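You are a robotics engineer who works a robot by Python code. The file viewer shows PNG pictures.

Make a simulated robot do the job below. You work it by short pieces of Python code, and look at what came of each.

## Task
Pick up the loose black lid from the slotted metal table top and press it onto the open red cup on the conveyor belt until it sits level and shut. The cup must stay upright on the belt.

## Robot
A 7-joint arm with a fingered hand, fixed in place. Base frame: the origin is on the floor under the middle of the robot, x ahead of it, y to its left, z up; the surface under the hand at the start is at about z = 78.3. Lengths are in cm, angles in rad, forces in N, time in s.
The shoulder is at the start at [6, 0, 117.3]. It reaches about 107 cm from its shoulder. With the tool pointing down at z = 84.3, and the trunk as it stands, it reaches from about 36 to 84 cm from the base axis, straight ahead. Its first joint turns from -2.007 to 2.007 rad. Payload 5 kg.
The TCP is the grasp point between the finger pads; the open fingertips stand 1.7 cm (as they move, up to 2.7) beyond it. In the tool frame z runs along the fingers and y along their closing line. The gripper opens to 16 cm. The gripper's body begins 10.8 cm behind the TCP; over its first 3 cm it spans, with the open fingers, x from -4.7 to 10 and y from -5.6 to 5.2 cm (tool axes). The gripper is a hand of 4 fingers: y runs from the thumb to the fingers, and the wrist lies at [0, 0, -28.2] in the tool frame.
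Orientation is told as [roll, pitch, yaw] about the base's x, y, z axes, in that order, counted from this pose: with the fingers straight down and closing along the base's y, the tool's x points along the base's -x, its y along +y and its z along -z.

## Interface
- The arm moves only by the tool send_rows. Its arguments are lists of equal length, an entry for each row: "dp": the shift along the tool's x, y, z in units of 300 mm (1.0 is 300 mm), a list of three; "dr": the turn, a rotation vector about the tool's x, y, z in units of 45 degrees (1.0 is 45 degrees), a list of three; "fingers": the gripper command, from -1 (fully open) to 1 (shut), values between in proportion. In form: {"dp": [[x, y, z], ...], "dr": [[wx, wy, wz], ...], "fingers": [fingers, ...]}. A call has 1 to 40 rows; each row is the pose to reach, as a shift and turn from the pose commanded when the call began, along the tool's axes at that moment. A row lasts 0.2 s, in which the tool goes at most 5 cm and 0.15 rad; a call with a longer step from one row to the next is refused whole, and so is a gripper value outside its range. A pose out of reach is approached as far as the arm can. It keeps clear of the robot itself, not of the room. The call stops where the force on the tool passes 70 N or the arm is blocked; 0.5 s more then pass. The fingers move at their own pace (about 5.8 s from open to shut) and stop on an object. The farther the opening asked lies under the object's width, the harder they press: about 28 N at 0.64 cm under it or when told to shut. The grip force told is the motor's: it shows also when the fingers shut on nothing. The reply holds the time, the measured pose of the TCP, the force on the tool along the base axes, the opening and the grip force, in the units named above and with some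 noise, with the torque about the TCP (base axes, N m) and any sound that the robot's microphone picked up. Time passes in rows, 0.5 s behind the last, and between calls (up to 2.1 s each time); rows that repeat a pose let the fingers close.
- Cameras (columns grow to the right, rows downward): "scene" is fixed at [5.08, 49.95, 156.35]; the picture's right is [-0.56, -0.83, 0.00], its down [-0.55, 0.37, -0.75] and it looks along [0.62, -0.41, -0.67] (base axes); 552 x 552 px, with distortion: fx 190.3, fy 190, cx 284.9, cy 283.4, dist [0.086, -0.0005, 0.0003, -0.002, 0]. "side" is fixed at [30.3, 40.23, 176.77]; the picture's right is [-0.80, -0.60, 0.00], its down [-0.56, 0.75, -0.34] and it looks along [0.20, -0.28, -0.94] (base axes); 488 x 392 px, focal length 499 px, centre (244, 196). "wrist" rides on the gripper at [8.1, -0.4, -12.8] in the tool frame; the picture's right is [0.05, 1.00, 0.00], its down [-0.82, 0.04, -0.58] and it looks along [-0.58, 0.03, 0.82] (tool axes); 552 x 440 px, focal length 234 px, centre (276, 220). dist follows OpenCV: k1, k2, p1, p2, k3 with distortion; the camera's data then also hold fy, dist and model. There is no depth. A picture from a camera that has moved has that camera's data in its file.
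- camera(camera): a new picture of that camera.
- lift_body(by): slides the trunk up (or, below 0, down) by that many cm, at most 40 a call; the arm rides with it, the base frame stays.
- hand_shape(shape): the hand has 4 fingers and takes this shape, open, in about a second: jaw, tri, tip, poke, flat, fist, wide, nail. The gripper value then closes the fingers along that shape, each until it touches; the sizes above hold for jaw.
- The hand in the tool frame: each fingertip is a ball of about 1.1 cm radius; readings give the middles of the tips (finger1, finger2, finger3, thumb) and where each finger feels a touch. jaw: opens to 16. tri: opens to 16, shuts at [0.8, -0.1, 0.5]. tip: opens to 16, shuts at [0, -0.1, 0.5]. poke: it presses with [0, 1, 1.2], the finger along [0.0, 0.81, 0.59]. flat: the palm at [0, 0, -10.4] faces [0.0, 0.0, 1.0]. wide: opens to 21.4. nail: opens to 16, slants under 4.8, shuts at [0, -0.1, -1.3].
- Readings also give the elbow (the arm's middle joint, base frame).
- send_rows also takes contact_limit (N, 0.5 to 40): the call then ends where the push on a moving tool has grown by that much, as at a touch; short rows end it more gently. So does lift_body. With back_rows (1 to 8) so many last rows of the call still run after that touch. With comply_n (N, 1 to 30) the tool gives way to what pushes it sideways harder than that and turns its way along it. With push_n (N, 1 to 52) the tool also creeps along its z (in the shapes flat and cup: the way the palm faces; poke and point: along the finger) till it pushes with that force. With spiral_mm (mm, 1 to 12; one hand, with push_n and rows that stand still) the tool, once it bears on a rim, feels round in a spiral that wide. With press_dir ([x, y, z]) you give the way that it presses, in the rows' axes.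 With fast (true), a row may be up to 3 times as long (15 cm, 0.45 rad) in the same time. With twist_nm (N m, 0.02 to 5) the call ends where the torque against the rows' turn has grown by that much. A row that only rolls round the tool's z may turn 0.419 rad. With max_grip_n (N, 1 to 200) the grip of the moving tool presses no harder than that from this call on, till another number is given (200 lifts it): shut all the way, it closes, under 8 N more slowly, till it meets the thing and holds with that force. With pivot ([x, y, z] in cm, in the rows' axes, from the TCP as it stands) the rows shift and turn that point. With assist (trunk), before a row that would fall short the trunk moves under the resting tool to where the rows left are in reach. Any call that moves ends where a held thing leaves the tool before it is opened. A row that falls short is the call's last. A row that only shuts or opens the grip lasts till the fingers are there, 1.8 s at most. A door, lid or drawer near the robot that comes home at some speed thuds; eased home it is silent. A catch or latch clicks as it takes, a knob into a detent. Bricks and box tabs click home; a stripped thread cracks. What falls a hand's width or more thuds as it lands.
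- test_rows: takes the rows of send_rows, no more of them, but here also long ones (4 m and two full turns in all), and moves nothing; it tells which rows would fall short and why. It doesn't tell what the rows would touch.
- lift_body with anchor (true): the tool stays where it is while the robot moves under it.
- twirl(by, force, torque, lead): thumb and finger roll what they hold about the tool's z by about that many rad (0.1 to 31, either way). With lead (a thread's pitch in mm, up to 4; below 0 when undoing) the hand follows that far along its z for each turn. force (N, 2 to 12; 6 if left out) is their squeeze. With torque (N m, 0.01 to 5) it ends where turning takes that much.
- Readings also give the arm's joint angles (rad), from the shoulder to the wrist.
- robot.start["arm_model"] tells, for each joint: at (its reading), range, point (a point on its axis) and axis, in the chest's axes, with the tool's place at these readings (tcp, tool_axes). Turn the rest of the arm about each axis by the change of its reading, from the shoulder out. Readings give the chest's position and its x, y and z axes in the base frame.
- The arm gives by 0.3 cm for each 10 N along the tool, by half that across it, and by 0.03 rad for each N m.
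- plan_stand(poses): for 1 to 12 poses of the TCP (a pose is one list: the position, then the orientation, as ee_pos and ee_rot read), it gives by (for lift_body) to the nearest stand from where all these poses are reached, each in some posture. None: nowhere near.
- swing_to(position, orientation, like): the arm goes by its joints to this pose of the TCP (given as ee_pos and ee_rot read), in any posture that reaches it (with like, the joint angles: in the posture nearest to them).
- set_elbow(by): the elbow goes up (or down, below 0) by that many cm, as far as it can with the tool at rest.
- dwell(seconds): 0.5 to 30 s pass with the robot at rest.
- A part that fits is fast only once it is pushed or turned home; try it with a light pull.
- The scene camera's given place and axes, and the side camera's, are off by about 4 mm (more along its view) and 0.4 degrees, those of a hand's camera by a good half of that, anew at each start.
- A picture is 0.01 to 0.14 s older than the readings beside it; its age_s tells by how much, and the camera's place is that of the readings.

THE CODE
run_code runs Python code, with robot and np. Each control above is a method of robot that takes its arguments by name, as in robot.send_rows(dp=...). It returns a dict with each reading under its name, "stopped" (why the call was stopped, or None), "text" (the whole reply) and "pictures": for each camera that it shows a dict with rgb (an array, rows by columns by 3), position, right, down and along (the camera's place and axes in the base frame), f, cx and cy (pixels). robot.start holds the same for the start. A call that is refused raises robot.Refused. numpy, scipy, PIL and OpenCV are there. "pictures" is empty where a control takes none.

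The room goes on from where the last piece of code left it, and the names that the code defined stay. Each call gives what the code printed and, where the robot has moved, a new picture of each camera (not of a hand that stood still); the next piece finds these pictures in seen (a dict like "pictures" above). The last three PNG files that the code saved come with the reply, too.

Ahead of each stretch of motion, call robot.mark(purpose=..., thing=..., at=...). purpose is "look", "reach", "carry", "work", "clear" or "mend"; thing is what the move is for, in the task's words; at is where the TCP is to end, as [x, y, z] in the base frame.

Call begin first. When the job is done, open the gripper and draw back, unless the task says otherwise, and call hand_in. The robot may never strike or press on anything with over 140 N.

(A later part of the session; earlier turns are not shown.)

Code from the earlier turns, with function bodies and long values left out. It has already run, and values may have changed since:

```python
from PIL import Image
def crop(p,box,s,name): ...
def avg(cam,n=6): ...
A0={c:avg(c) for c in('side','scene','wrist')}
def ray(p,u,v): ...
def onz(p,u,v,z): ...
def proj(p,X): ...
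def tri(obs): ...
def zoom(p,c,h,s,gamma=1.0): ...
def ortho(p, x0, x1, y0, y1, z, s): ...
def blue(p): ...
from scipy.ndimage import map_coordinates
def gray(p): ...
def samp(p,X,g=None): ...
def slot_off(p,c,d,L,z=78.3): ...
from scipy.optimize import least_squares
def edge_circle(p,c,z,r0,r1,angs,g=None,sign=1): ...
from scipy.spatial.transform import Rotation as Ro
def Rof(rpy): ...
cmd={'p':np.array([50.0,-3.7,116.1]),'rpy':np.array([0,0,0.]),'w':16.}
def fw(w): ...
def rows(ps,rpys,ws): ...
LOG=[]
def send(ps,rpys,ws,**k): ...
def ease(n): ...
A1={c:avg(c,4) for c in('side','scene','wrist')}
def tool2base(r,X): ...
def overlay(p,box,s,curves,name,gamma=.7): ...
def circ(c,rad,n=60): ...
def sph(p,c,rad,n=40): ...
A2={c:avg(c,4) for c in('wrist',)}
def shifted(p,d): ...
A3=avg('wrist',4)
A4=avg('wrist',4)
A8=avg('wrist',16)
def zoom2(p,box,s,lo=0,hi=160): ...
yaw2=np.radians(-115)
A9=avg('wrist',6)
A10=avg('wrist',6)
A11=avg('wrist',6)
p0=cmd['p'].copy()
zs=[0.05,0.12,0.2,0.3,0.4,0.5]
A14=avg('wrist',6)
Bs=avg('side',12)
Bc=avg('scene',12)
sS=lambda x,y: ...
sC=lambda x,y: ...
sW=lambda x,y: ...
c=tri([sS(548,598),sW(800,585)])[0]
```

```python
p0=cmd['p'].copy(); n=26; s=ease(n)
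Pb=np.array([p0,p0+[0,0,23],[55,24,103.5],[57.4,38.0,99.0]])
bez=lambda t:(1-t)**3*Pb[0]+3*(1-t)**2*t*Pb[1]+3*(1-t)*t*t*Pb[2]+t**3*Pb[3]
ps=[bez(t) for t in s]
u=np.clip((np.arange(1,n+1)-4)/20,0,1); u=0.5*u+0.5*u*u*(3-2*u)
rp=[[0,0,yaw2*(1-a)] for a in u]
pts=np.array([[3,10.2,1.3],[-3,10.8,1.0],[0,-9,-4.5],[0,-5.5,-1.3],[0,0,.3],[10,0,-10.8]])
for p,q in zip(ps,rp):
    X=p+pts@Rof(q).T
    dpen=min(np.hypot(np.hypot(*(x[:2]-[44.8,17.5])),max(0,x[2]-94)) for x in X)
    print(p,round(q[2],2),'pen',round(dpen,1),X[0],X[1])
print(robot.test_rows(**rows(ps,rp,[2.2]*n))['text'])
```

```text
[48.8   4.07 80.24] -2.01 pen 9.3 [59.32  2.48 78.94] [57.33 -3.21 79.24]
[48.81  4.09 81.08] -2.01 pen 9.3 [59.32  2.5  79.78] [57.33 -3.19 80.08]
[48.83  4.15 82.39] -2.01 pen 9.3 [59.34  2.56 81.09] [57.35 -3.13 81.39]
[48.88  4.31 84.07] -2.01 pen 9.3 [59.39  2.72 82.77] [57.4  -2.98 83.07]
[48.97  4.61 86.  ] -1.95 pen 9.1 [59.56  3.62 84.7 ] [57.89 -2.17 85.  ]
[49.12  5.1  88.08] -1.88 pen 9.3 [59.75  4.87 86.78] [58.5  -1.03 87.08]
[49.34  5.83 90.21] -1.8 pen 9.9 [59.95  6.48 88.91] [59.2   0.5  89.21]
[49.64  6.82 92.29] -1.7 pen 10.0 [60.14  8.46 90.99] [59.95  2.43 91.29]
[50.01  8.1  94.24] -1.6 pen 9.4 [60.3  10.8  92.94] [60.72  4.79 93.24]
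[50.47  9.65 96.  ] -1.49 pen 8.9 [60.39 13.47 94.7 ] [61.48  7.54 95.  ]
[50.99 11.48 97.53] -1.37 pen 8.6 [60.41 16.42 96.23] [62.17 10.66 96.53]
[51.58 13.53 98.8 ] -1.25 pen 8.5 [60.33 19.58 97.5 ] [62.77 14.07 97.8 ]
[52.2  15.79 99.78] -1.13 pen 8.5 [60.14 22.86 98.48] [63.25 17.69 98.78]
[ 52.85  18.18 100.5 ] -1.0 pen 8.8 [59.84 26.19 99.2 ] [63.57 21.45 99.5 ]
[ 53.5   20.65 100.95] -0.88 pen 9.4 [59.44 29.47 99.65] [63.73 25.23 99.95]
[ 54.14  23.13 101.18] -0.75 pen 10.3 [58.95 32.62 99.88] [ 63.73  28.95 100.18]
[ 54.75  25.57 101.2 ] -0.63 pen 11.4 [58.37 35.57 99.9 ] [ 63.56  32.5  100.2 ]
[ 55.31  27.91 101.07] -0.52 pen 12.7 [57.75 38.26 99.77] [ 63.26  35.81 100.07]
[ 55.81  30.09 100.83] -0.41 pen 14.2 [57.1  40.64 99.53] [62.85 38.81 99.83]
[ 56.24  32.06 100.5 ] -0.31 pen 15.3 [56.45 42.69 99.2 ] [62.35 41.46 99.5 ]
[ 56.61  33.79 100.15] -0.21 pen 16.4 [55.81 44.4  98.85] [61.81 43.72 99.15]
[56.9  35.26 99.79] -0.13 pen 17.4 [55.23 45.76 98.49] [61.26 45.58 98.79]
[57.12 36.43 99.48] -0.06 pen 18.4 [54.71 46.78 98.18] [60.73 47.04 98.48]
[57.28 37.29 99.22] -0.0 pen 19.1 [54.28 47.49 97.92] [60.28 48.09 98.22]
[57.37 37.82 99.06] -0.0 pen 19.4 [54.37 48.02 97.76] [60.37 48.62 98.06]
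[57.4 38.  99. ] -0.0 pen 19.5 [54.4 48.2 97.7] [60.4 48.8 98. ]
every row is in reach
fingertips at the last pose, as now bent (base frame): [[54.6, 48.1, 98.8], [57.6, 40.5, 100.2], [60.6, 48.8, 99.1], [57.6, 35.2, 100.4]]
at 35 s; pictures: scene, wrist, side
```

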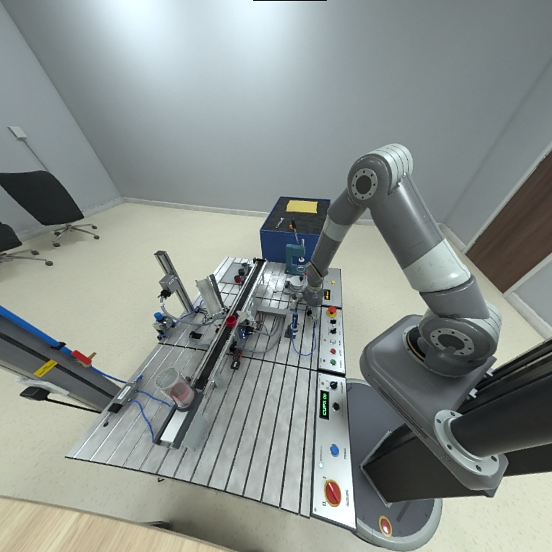

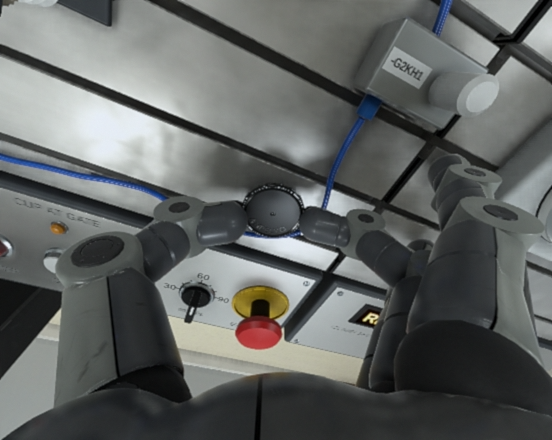

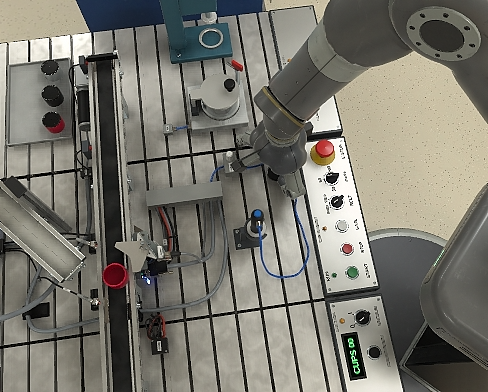

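```python
robot.mark(purpose='carry',thing='black lid to the open red cup',at=[57.6,40.1,93.0])
r=send(ps,rp,[2.2]*n); rC1=r
C1=avg('wrist',10)
_=overlay(C1,(200,120,380,260),7,[(circ([57.55,40.1,93.0],2.0),(0,255,0))],'a.png')
```

```text
t: 40.6
ee_pos: [57.53, 38.08, 98.9]
ee_rot: [0.002, 0.002, -0.002]
wrist_force: [-0.9, 0.7, -0.2]
torque: [-0.07, 0.03, 0.01]
grip_width: 3.1
grip_force: 5.3
shape: nail
fingertips: [[2.96, 10.2, 0.19], [-0.07, 2.56, -1.27], [-3.01, 10.79, -0.07], [0.0, -2.79, -1.33]]
touch: [-, [0.06, 1.87, -0.57], -, [-0.05, -2.08, -0.45]]
joint angles: [-0.48, 0.726, 0.237, 1.396, -0.515, 1.222, -1.157]
elbow: [30.99, 14.0, 143.62]
joints allow a turn about the tool's z of: [5.76, -2.094]
trunk travel left (down, up): [-78.2, 20.8]
chest position: [0.06, 0.05, 117.39]
chest axes: [[1.0, 0.0, -0.0001], [0.0, 1.0, -0.0003], [0.0001, 0.0003, 1.0]]
at 41 s; pictures: scene, wrist, side, a.png
```

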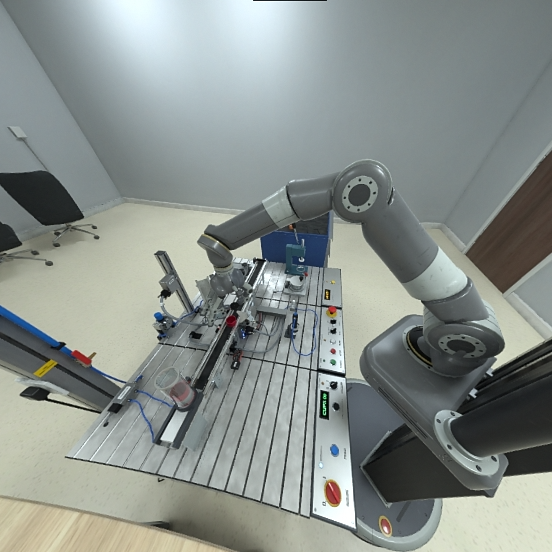

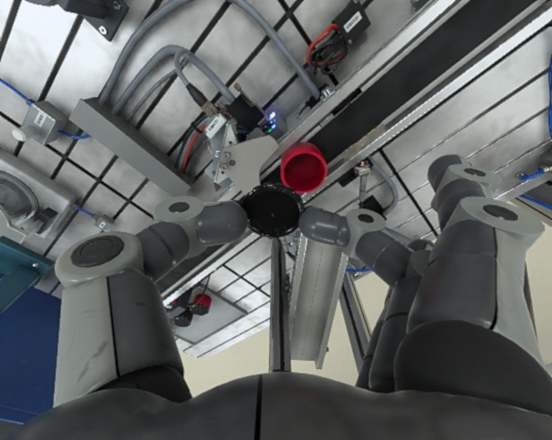

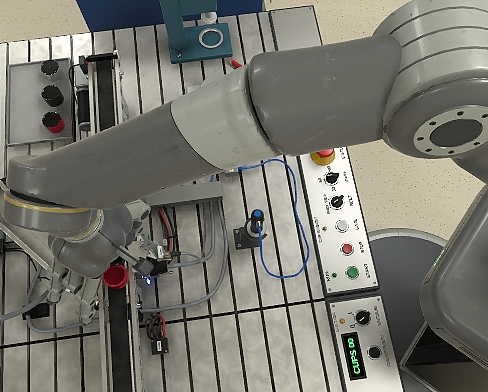

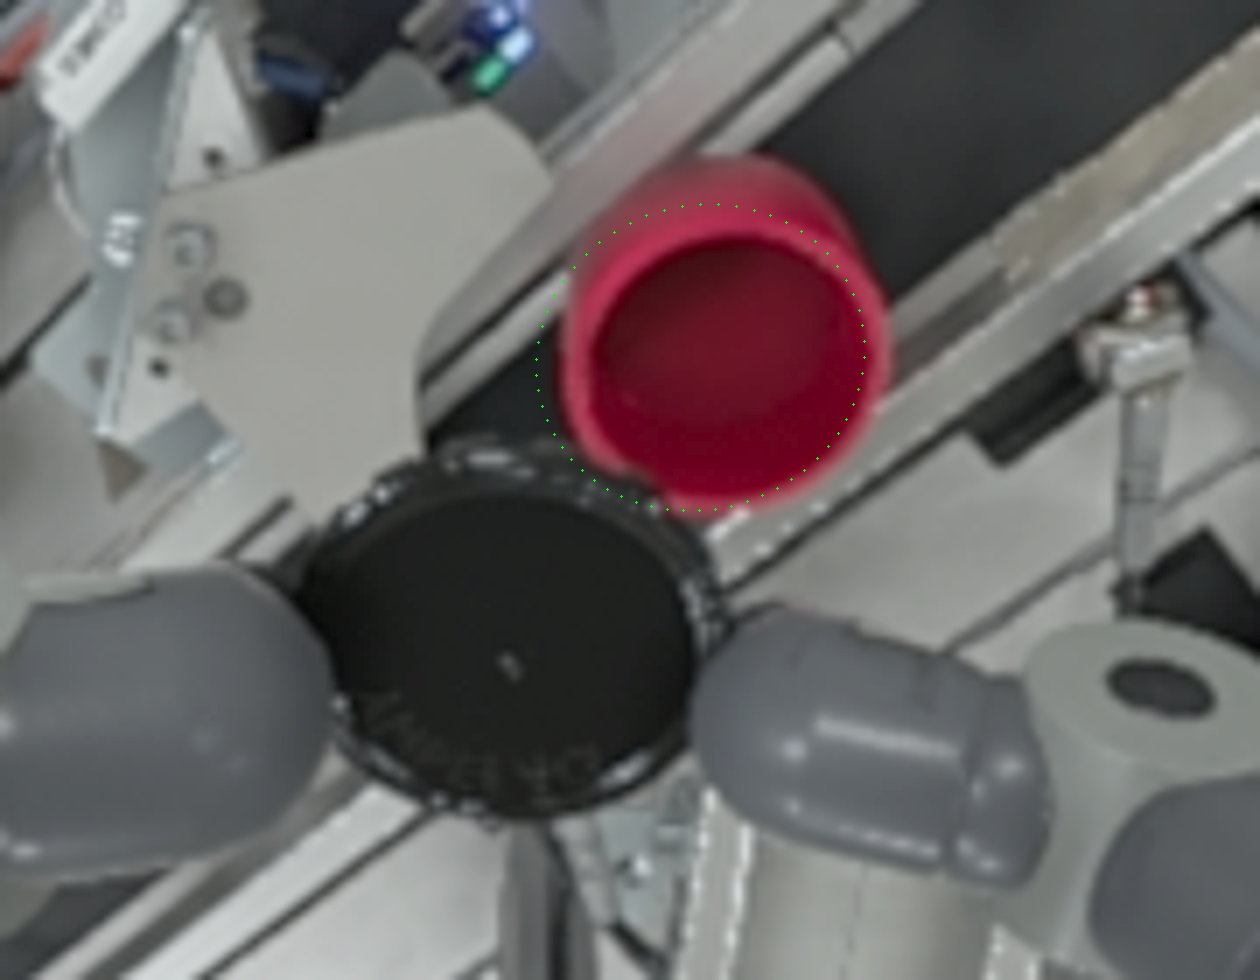

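```python
F=np.diag([-1.,1,-1])
HC=dict(position=F@np.array([8.1,-0.4,-12.8]),right=F@np.array([0.0513,0.9987,-0.0005]),down=F@np.array([-0.8147,0.0415,-0.5784]),along=F@np.array([-0.5776,0.0301,0.8158]),f=234.4,cx=276.,cy=220.)
def hand(p): q=dict(HC); q['rgb']=p['rgb']; return q
def edge_fit(p,c,z,r0,r1,angs,g,sign):
    rs=np.arange(r0,r1,.005)
    X=np.array([[c[0]+r*np.cos(a),c[1]+r*np.sin(a),z] for a in angs for r in rs]); q=proj(p,X)-.5
    V=map_coordinates(g,[q[:,1],q[:,0]],order=3).reshape(len(angs),-1)
    rr=rs[np.argmax(sign*np.gradient(V,axis=1),1)]
    pts=np.stack([c[0]+rr*np.cos(angs),c[1]+rr*np.sin(angs)],1)
    f=least_squares(lambda q:np.hypot(*(pts-q[:2]).T)-q[2],[c[0],c[1],(r0+r1)/2],loss='cauchy',f_scale=.02)
    return f.x,np.median(abs(f.fun)),np.c_[pts,np.full(len(pts),z)]
np.set_printoptions(precision=3,suppress=True)
dg=lambda *iv:np.radians(np.concatenate([np.arange(a,b,3) for a,b in iv]))
ims=[]
for nm,p,z in(('A11',A11,.86),('A4',A4,-1.12),('A14',A14,.68)):
    h=hand(p); x,e,P_=edge_fit(h,(0.05,-.13),z,1.55,1.85,dg((0,360)),gray(p),-1); print(nm,'top face',x,e)
    x2,e2,P2=edge_fit(h,(0.05,-.13),z-.15,1.85,2.25,dg((0,360)),gray(p),1); print(nm,'outline',x2,e2)
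    if nm!='A4': ims.append(overlay(h,(233,175,313,250),9,[(P_,(0,255,0)),(P2,(255,255,0))],None))
Image.fromarray(np.hstack(ims)).save('a.png')
h=hand(C1); z=93.0-98.92
c0=onz(h,200+728/7,120+366/7,z); print(c0)
red=C1['rgb'][...,0].astype(float)-C1['rgb'][...,1]
x,e,P_=edge_fit(h,c0,z,1.5,1.88,dg((-5,300)),gray(C1),1); print('inner',x,e)
x2,e2,P2=edge_fit(h,c0,z,1.85,2.2,dg((-5,95),(265,305)),red,-1); print('outer',x2,e2)
x3,e3,P3=edge_fit(h,(0.05,-.13),.53,1.85,2.25,dg((-50,50),(110,140),(200,250)),gray(C1),1); print('lid outline',x3,e3)
print('dot',onz(h,200+511/7,120+665/7,.68),onz(hand(A14),186+608/7,140+518/7,.68))
_=overlay(h,(230,135,340,245),10,[(P_,(0,255,0)),(P2,(255,255,0)),(P3,(0,255,255))],'b.png')
```

```text
A11 top face [ 0.055 -0.168  1.691] 0.009317565631535074
A11 outline [ 0.064 -0.176  2.018] 0.026837253624255597
A4 top face [ 0.091 -0.159  1.685] 0.0579975989835001
A4 outline [ 0.055 -0.083  1.958] 0.05081793806732893
A14 top face [ 0.027 -0.152  1.669] 0.011239297669461856
A14 outline [ 0.094 -0.149  2.035] 0.05862832494250514
[ 0.035  2.427 -5.92 ]
inner [0.133 2.442 1.737] 0.009058748885583223
outer [0.107 2.405 1.987] 0.005813173290336482
lid outline [ 0.05  -0.161  2.007] 0.013825652639484876
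dot [ 0.109 -0.16   0.68 ] [ 0.034 -0.172  0.68 ]
at 41 s; pictures: a.png, b.png
```

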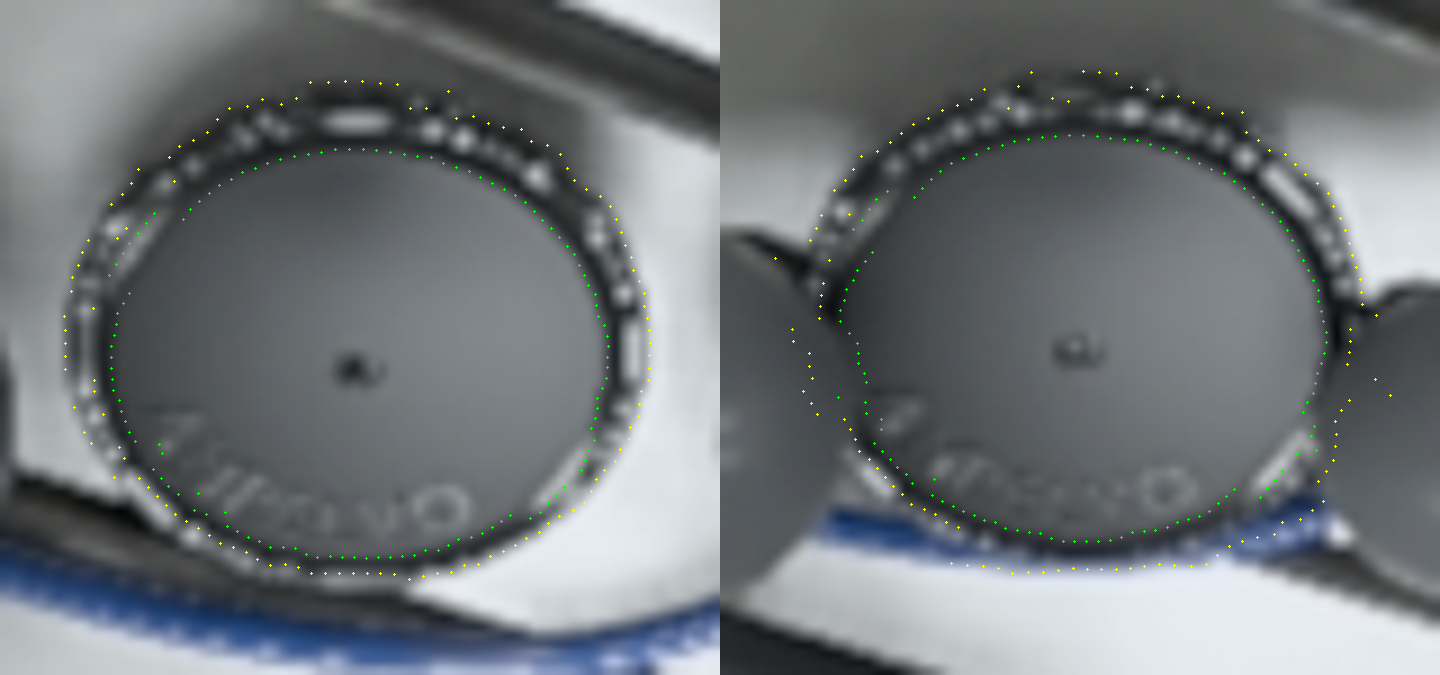

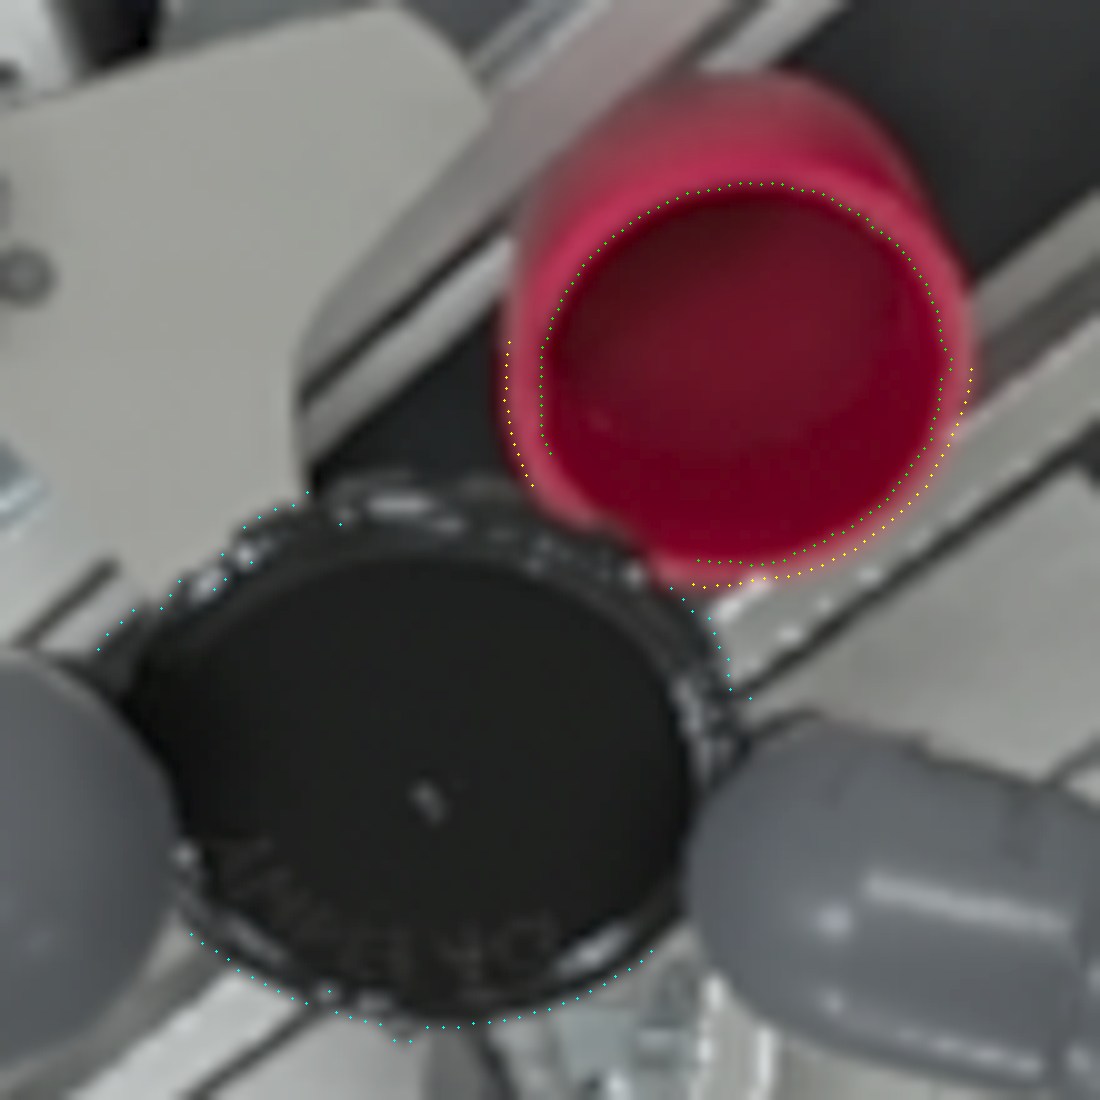

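```python
p0=cmd['p'].copy(); g=np.array([57.5,40.6,93.95]); n=9; s=ease(n)
ps=[p0+(g-p0)*np.array([1-(1-a)**1.8,1-(1-a)**1.8,a]) for a in s]
robot.mark(purpose='carry',thing='black lid to the open red cup',at=[57.5,40.6,92.9])
r=send(ps,[[0,0,0]]*n,[2.2]*n); rC2=r
C2=avg('wrist',12); h=hand(C2)
_=overlay(h,(223,150,333,260),10,[],'a.png')
Cs=avg('side',8); Cc=avg('scene',8)
Image.fromarray(np.hstack([zoom2(Cs,(85,245,145,305),12,0,255),zoom2(Cc,(211,300,251,340),18,0,255)])).save('b.png')
```

```text
t: 42.8
ee_pos: [57.54, 40.73, 93.88]
ee_rot: [0.002, 0.002, -0.004]
wrist_force: [0.3, -0.3, -0.6]
torque: [-0.03, 0.03, 0.01]
grip_width: 3.1
grip_force: 5.2
shape: nail
fingertips: [[2.96, 10.2, 0.19], [-0.07, 2.56, -1.27], [-3.01, 10.79, -0.07], [0.0, -2.79, -1.33]]
touch: [-, [-0.06, 1.89, -0.55], -, [0.0, -2.13, -0.43]]
joint angles: [-0.522, 0.829, 0.23, 1.349, -0.515, 1.155, -1.093]
elbow: [32.68, 16.25, 140.68]
joints allow a turn about the tool's z of: [5.411, -2.094]
trunk travel left (down, up): [-78.2, 20.8]
chest position: [0.06, 0.03, 117.39]
chest axes: [[1.0, 0.0, -0.0001], [0.0, 1.0, -0.0002], [0.0001, 0.0002, 1.0]]
at 43 s; pictures: scene, wrist, side, a.png, b.png
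```

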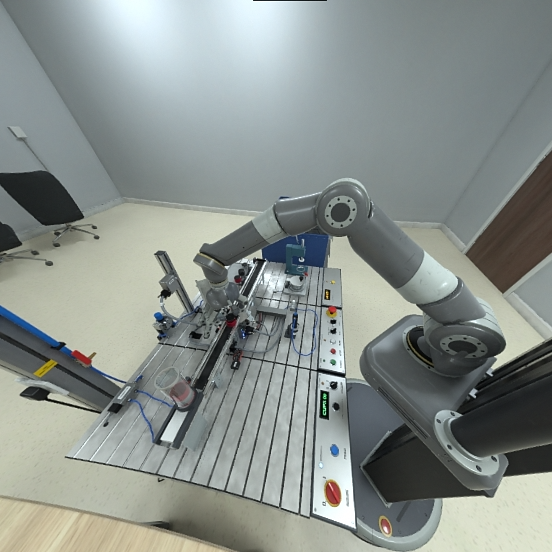

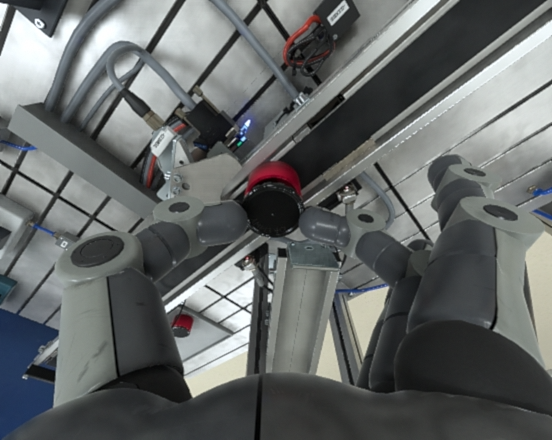

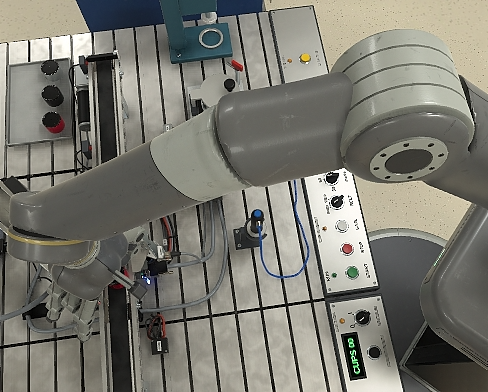

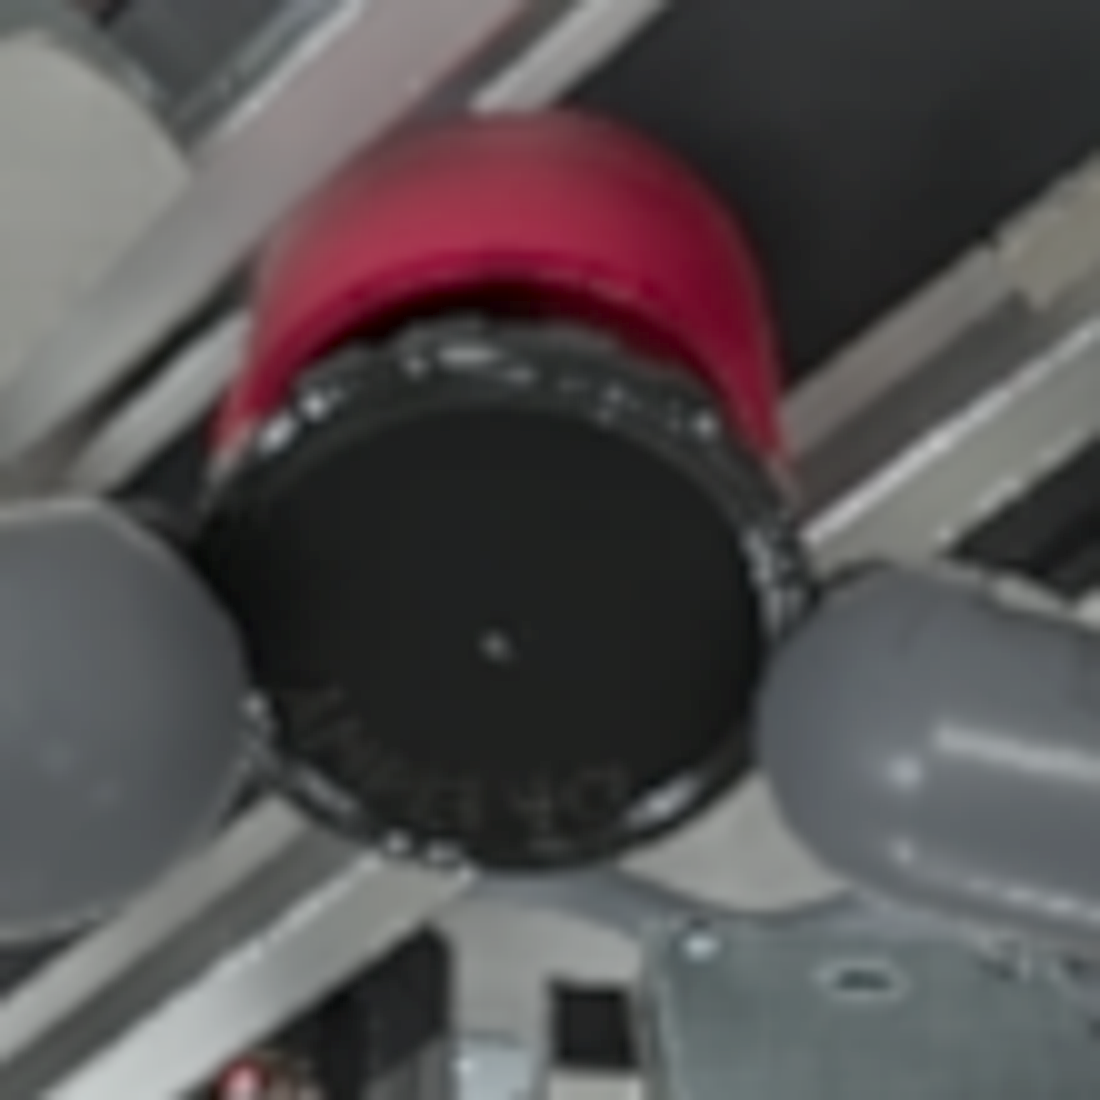

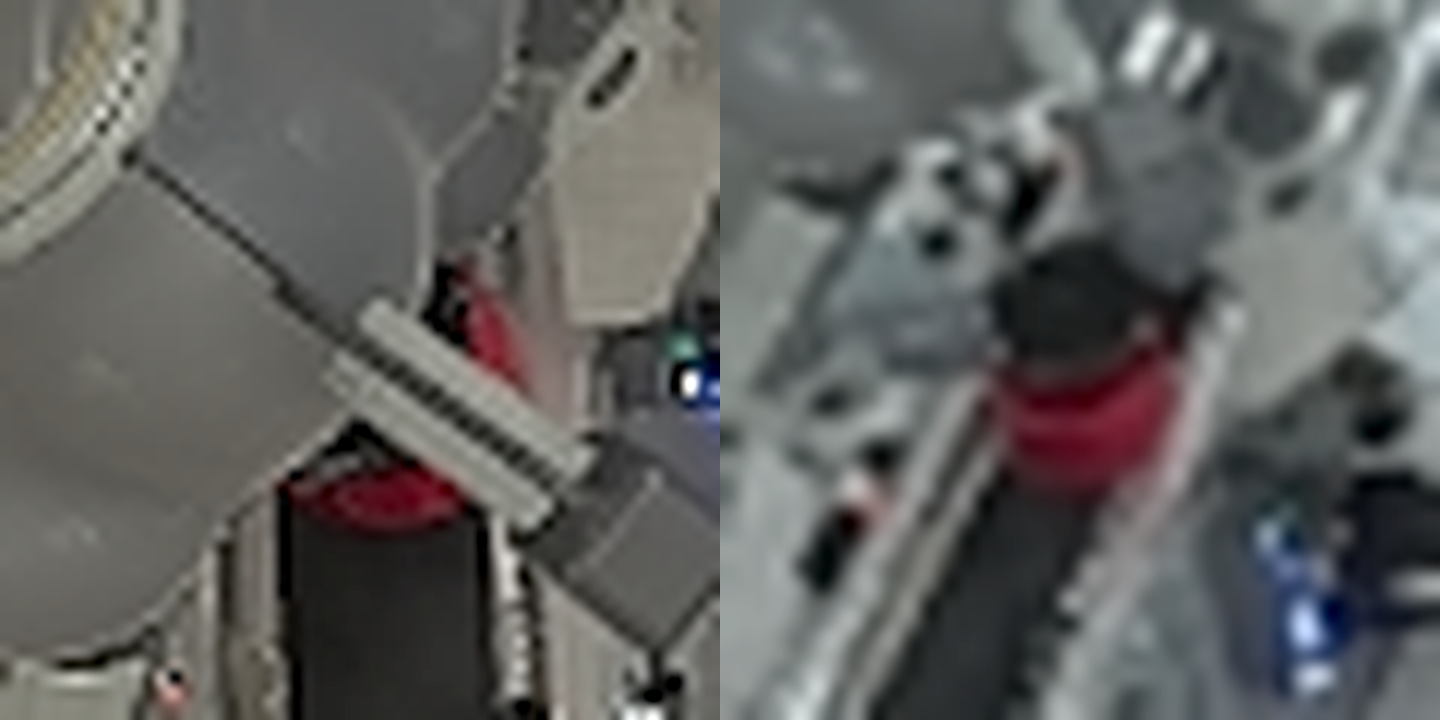

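```python
redc=C2['rgb'][...,0].astype(float)
for z in(-0.85,-1.0,-1.15):
    Rin=1.737*(12.8-z+5.02)/(12.8+5.92)
    c0=np.array([0.12+(-1.0-z)*0.47,-.17])
    x,e,P_=edge_fit(h,c0,z,1.6,1.95,dg((135,226)),redc,1)
    f=least_squares(lambda q:np.hypot(*(P_[:,:2]-q).T)-Rin,c0,loss='cauchy',f_scale=.02)
    print(z,'free',x,'fixedR',f.x,'from first view X',(0.133+8.1)*(12.8-z+5.02)/(18.72)-8.1)
x,e,_p=edge_fit(hand(C1),(0.12,2.43),-5.92,1.55,1.9,dg((135,226)),C1['rgb'][...,0].astype(float),1); print('C1 red near arc radius',np.hypot(*(_p[:,:2]-[.12,2.43]).T).mean())
_=overlay(h,(223,150,333,260),10,[(circ([.12,-.17,-1.0],2.0,90),(0,255,0)),(circ([.12,-.17,-1.0],1.745,90),(0,255,0)),(circ([.12,-.17,-3.5],2.0,90),(255,255,0)),(circ([.05,-.16,.53],2.0,90),(0,255,255))],'a.png')
# lid depth in the hand frame from views on the table (dot parallax between known poses)
def hp(p,r):
    R=Ro.from_euler('xyz',r['ee_rot']).as_matrix(); q=hand(p)
    for k in('right','down','along'): q[k]=R@HC[k]
    q['position']=np.array(r['ee_pos'])+R@HC['position']; return q
LG={round(l['t'],1):l for l in LOG}
obs=[(hp(A1['wrist'],LG[4.3]),273.25,171.0),(hp(A2['wrist'],LG[7.7]),270.9,198.7),(hp(A3,LG[10.2]),273.4,217.1),(hp(A4,LG[11.6]),275,200.6),(hp(A10,LG[26.4]),283.5,246.7),(hp(A11,LG[28.5]),272.6,216),(hp(A8,LG[21.1]),274.3,163.7),(hp(A9,LG[23.8]),284.3,234.7)]
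print(tri(obs))
```

```text
-0.85 free [ 0.013 -0.14   1.718] fixedR [ 0.028 -0.14 ] from first view X 0.11101014957265143
-1.0 free [ 0.102 -0.137  1.737] fixedR [ 0.112 -0.137] from first view X 0.1769797008547016
-1.15 free [ 0.186 -0.136  1.751] fixedR [ 0.196 -0.135] from first view X 0.24294925213675356
C1 red near arc radius 1.7248387096774154
(array([48.834,  4.149, 79.292]), [0.13, 0.09, 0.13, 0.22, 0.15, 0.09, 0.14, 0.05])
at 43 s; pictures: a.png
```

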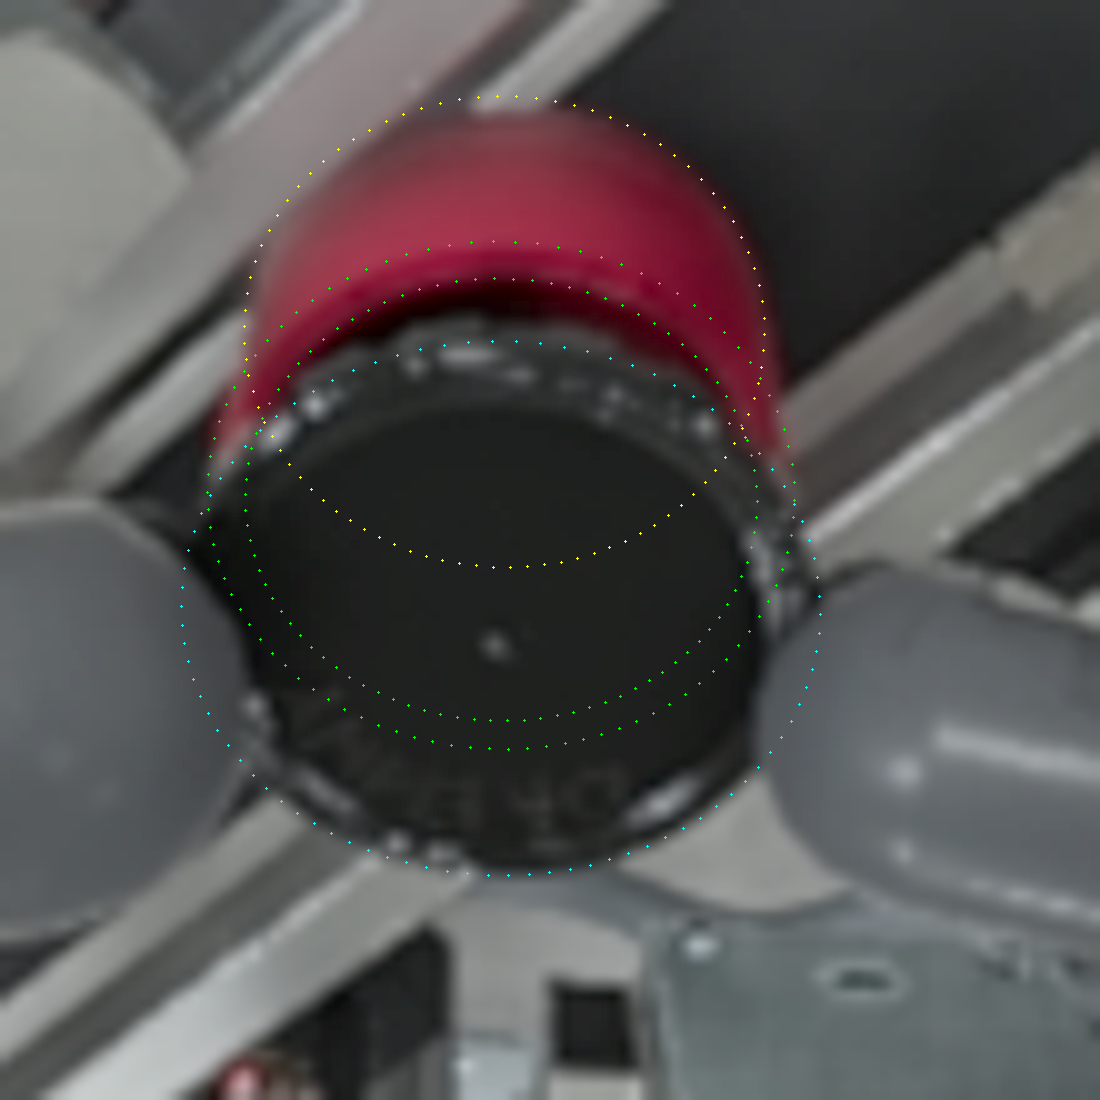

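```python
zs=[93.8,93.6,93.45,93.33,93.24,93.16,93.08,93.0,92.92,92.84,92.76,92.68,92.6,92.52]
ps=[[57.5+0.09*min(1,(i+1)/2),40.61,z] for i,z in enumerate(zs)]
robot.mark(purpose='carry',thing='black lid onto the open red cup',at=[57.59,40.61,92.7])
r=send(ps,[[0,0,0]]*len(ps),[2.2]*len(ps),contact_limit=3); rC3=r
C3=avg('wrist',12); h=hand(C3)
_=overlay(h,(223,150,333,260),10,[(circ([.05,-.16,.53],2.0,90),(0,255,255))],'a.png')
```

```text
t: 45.9
ee_pos: [57.69, 40.49, 92.51]
ee_rot: [0.002, 0.002, -0.004]
wrist_force: [0.3, 1.0, -0.8]
torque: [-0.03, -0.01, 0.03]
grip_width: 3.09
grip_force: 5.4
shape: nail
fingertips: [[2.96, 10.2, 0.19], [-0.07, 2.56, -1.27], [-3.01, 10.79, -0.07], [0.0, -2.79, -1.33]]
touch: [-, [-0.06, 1.9, -0.49], -, [-0.01, -2.12, -0.4]]
joint angles: [-0.52, 0.85, 0.23, 1.351, -0.513, 1.129, -1.084]
elbow: [32.96, 16.64, 140.1]
joints allow a turn about the tool's z of: [5.411, -2.094]
trunk travel left (down, up): [-78.2, 20.8]
chest position: [0.07, 0.05, 117.39]
chest axes: [[1.0, 0.0, -0.0002], [0.0, 1.0, -0.0003], [0.0002, 0.0003, 1.0]]
at 46 s; pictures: scene, wrist, side, a.png
```

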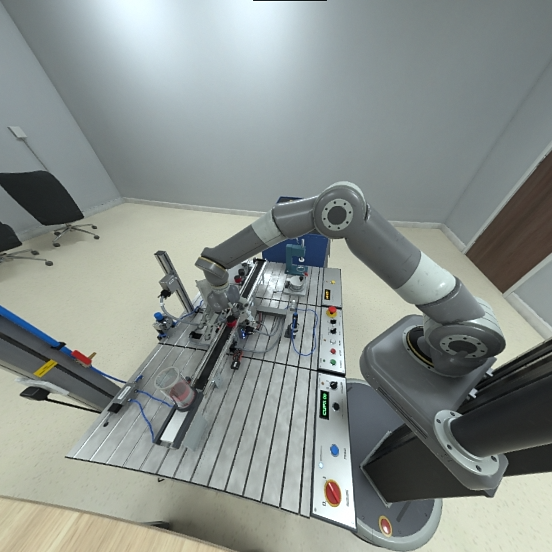

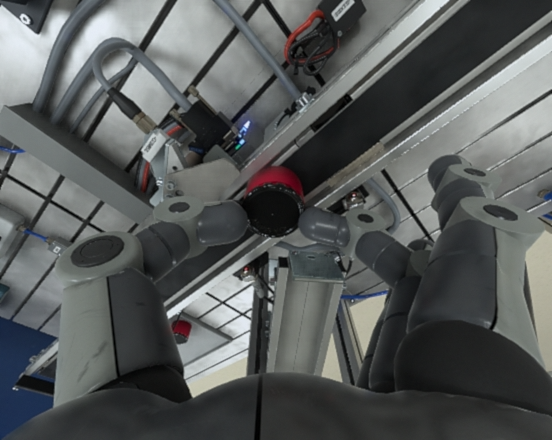

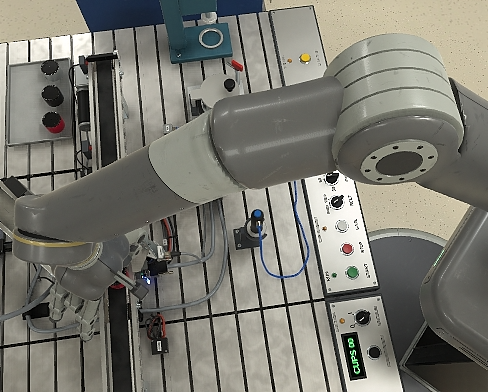

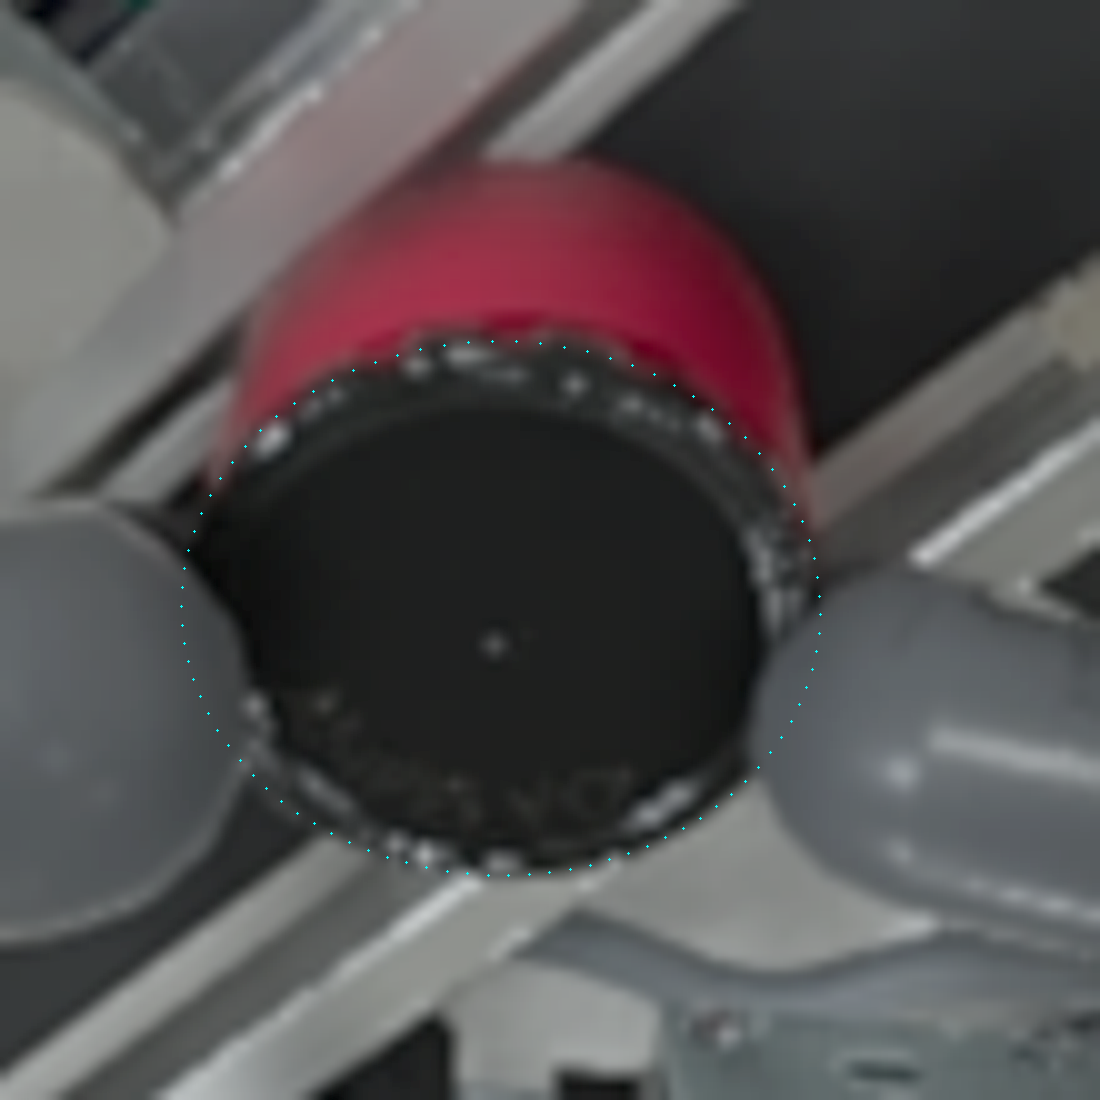

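```python
zs=[92.46,92.4,92.34,92.28,92.22,92.16,92.1,92.04]
ps=[[57.56,40.65,z] for z in zs]
robot.mark(purpose='work',thing='press the black lid onto the red cup',at=[57.56,40.65,92.3])
r=send(ps,[[0,0,0]]*len(ps),[2.2]*len(ps),contact_limit=5); rC4=r
C4=avg('wrist',12); h=hand(C4)
_=overlay(h,(223,150,333,260),10,[(circ([.05,-.16,.53],2.0,90),(0,255,255))],'a.png')
```

```text
t: 47.7
ee_pos: [57.84, 40.66, 92.19]
ee_rot: [0.002, 0.0, -0.004]
wrist_force: [-0.3, -0.4, 3.8]
torque: [-0.02, 0.0, 0.01]
grip_width: 3.12
grip_force: 4.9
shape: nail
fingertips: [[2.96, 10.2, 0.19], [-0.07, 2.56, -1.27], [-3.01, 10.79, -0.07], [0.0, -2.79, -1.33]]
touch: [-, [0.01, 1.97, -0.39], -, [0.09, -2.03, -0.34]]
joint angles: [-0.524, 0.857, 0.229, 1.346, -0.515, 1.127, -1.08]
elbow: [33.06, 16.61, 139.55]
joints allow a turn about the tool's z of: [5.411, -2.094]
trunk travel left (down, up): [-78.2, 20.8]
chest position: [0.03, 0.01, 117.4]
chest axes: [[1.0, 0.0, 0.0002], [0.0, 1.0, 0.0], [-0.0002, 0.0, 1.0]]
heard: snap
at 48 s; pictures: scene, wrist, side, a.png
```

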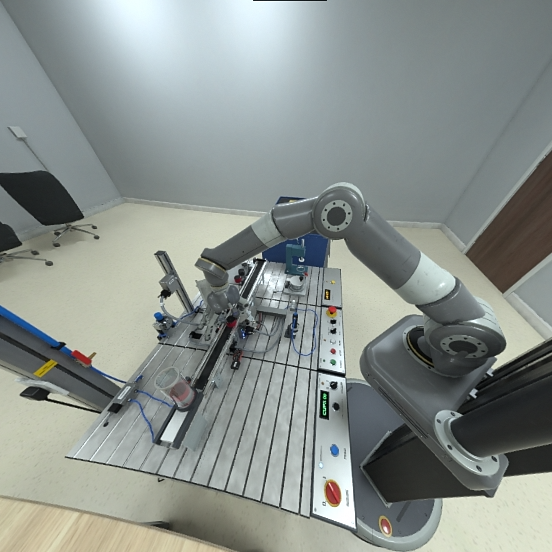

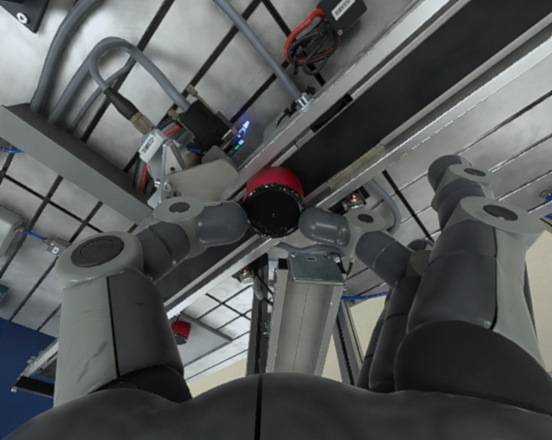

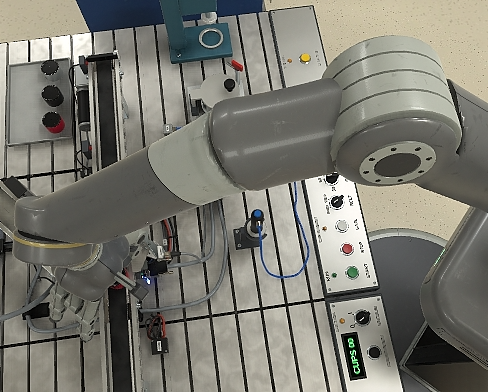

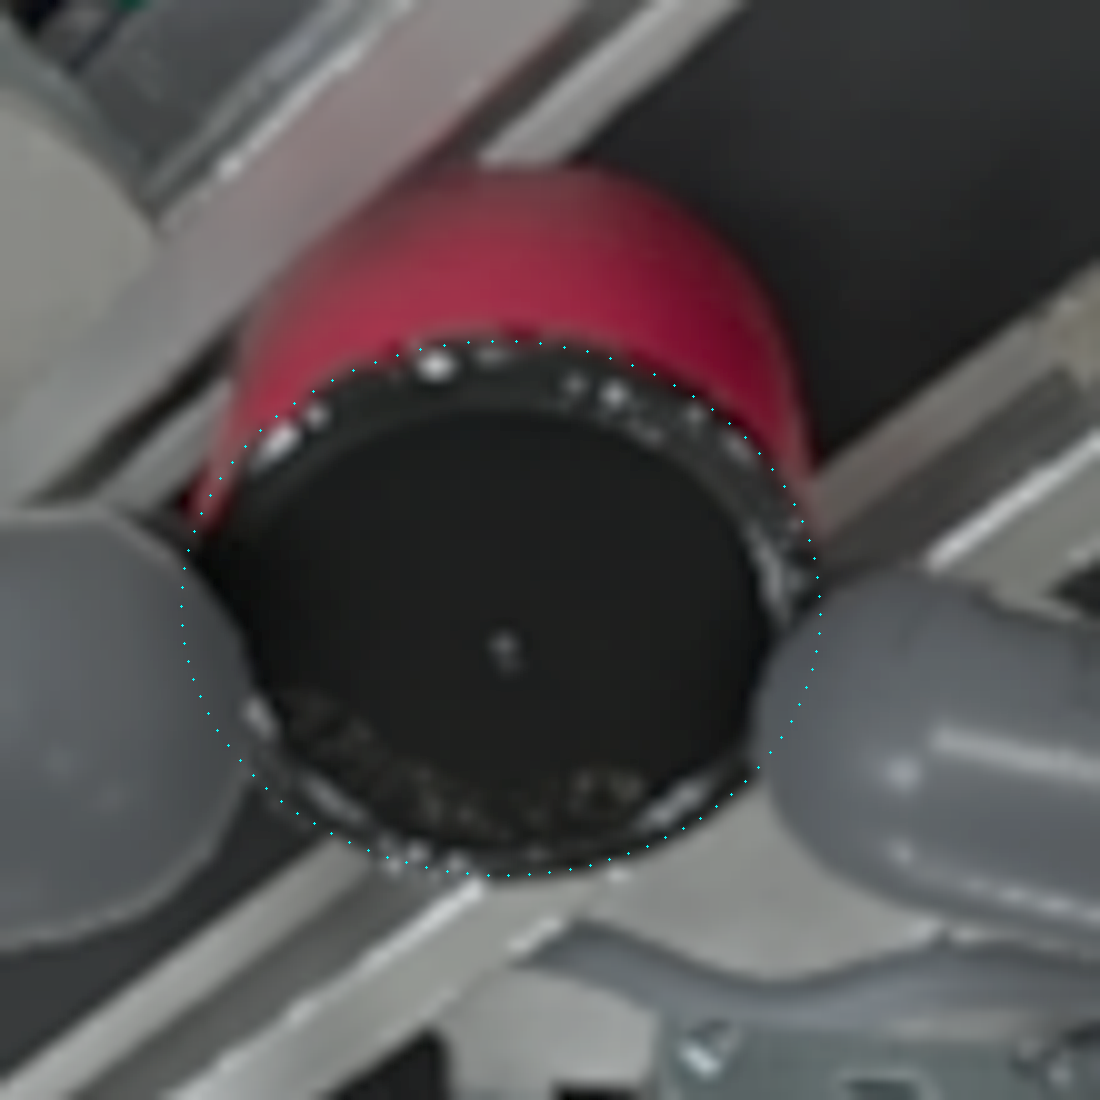

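```python
zs=[91.98,91.92,91.87,91.84,91.84,91.84]
ps=[[57.56,40.65,z] for z in zs]
robot.mark(purpose='work',thing='press the black lid home on the red cup',at=[57.56,40.65,92.1])
r=send(ps,[[0,0,0]]*len(ps),[2.2]*len(ps),contact_limit=10); rC5=r
C5=avg('wrist',12); h=hand(C5)
_=overlay(h,(223,150,333,260),10,[(circ([.05,-.16,.53],2.0,90),(0,255,255))],'a.png')
```

```text
t: 49.1
ee_pos: [57.87, 40.69, 92.14]
ee_rot: [0.002, 0.0, -0.004]
wrist_force: [-1.9, -0.3, 9.7]
mean force: [-0.41, -1.3, 8.04]
torque: [-0.02, -0.01, -0.01]
grip_width: 3.17
grip_force: 5.2
shape: nail
fingertips: [[2.96, 10.2, 0.19], [-0.07, 2.56, -1.27], [-3.01, 10.79, -0.07], [-0.02, -2.69, -1.49]]
touch: [-, [0.06, 1.94, -0.5], -, [0.08, -2.05, -0.39]]
joint angles: [-0.524, 0.859, 0.229, 1.344, -0.515, 1.126, -1.08]
elbow: [32.92, 16.71, 139.68]
joints allow a turn about the tool's z of: [5.411, -2.094]
trunk travel left (down, up): [-78.2, 20.8]
chest position: [-0.0, -0.01, 117.39]
chest axes: [[1.0, 0.0, 0.0004], [0.0, 1.0, 0.0002], [-0.0004, -0.0002, 1.0]]
heard: pop
at 49 s; pictures: scene, wrist, side, a.png
```

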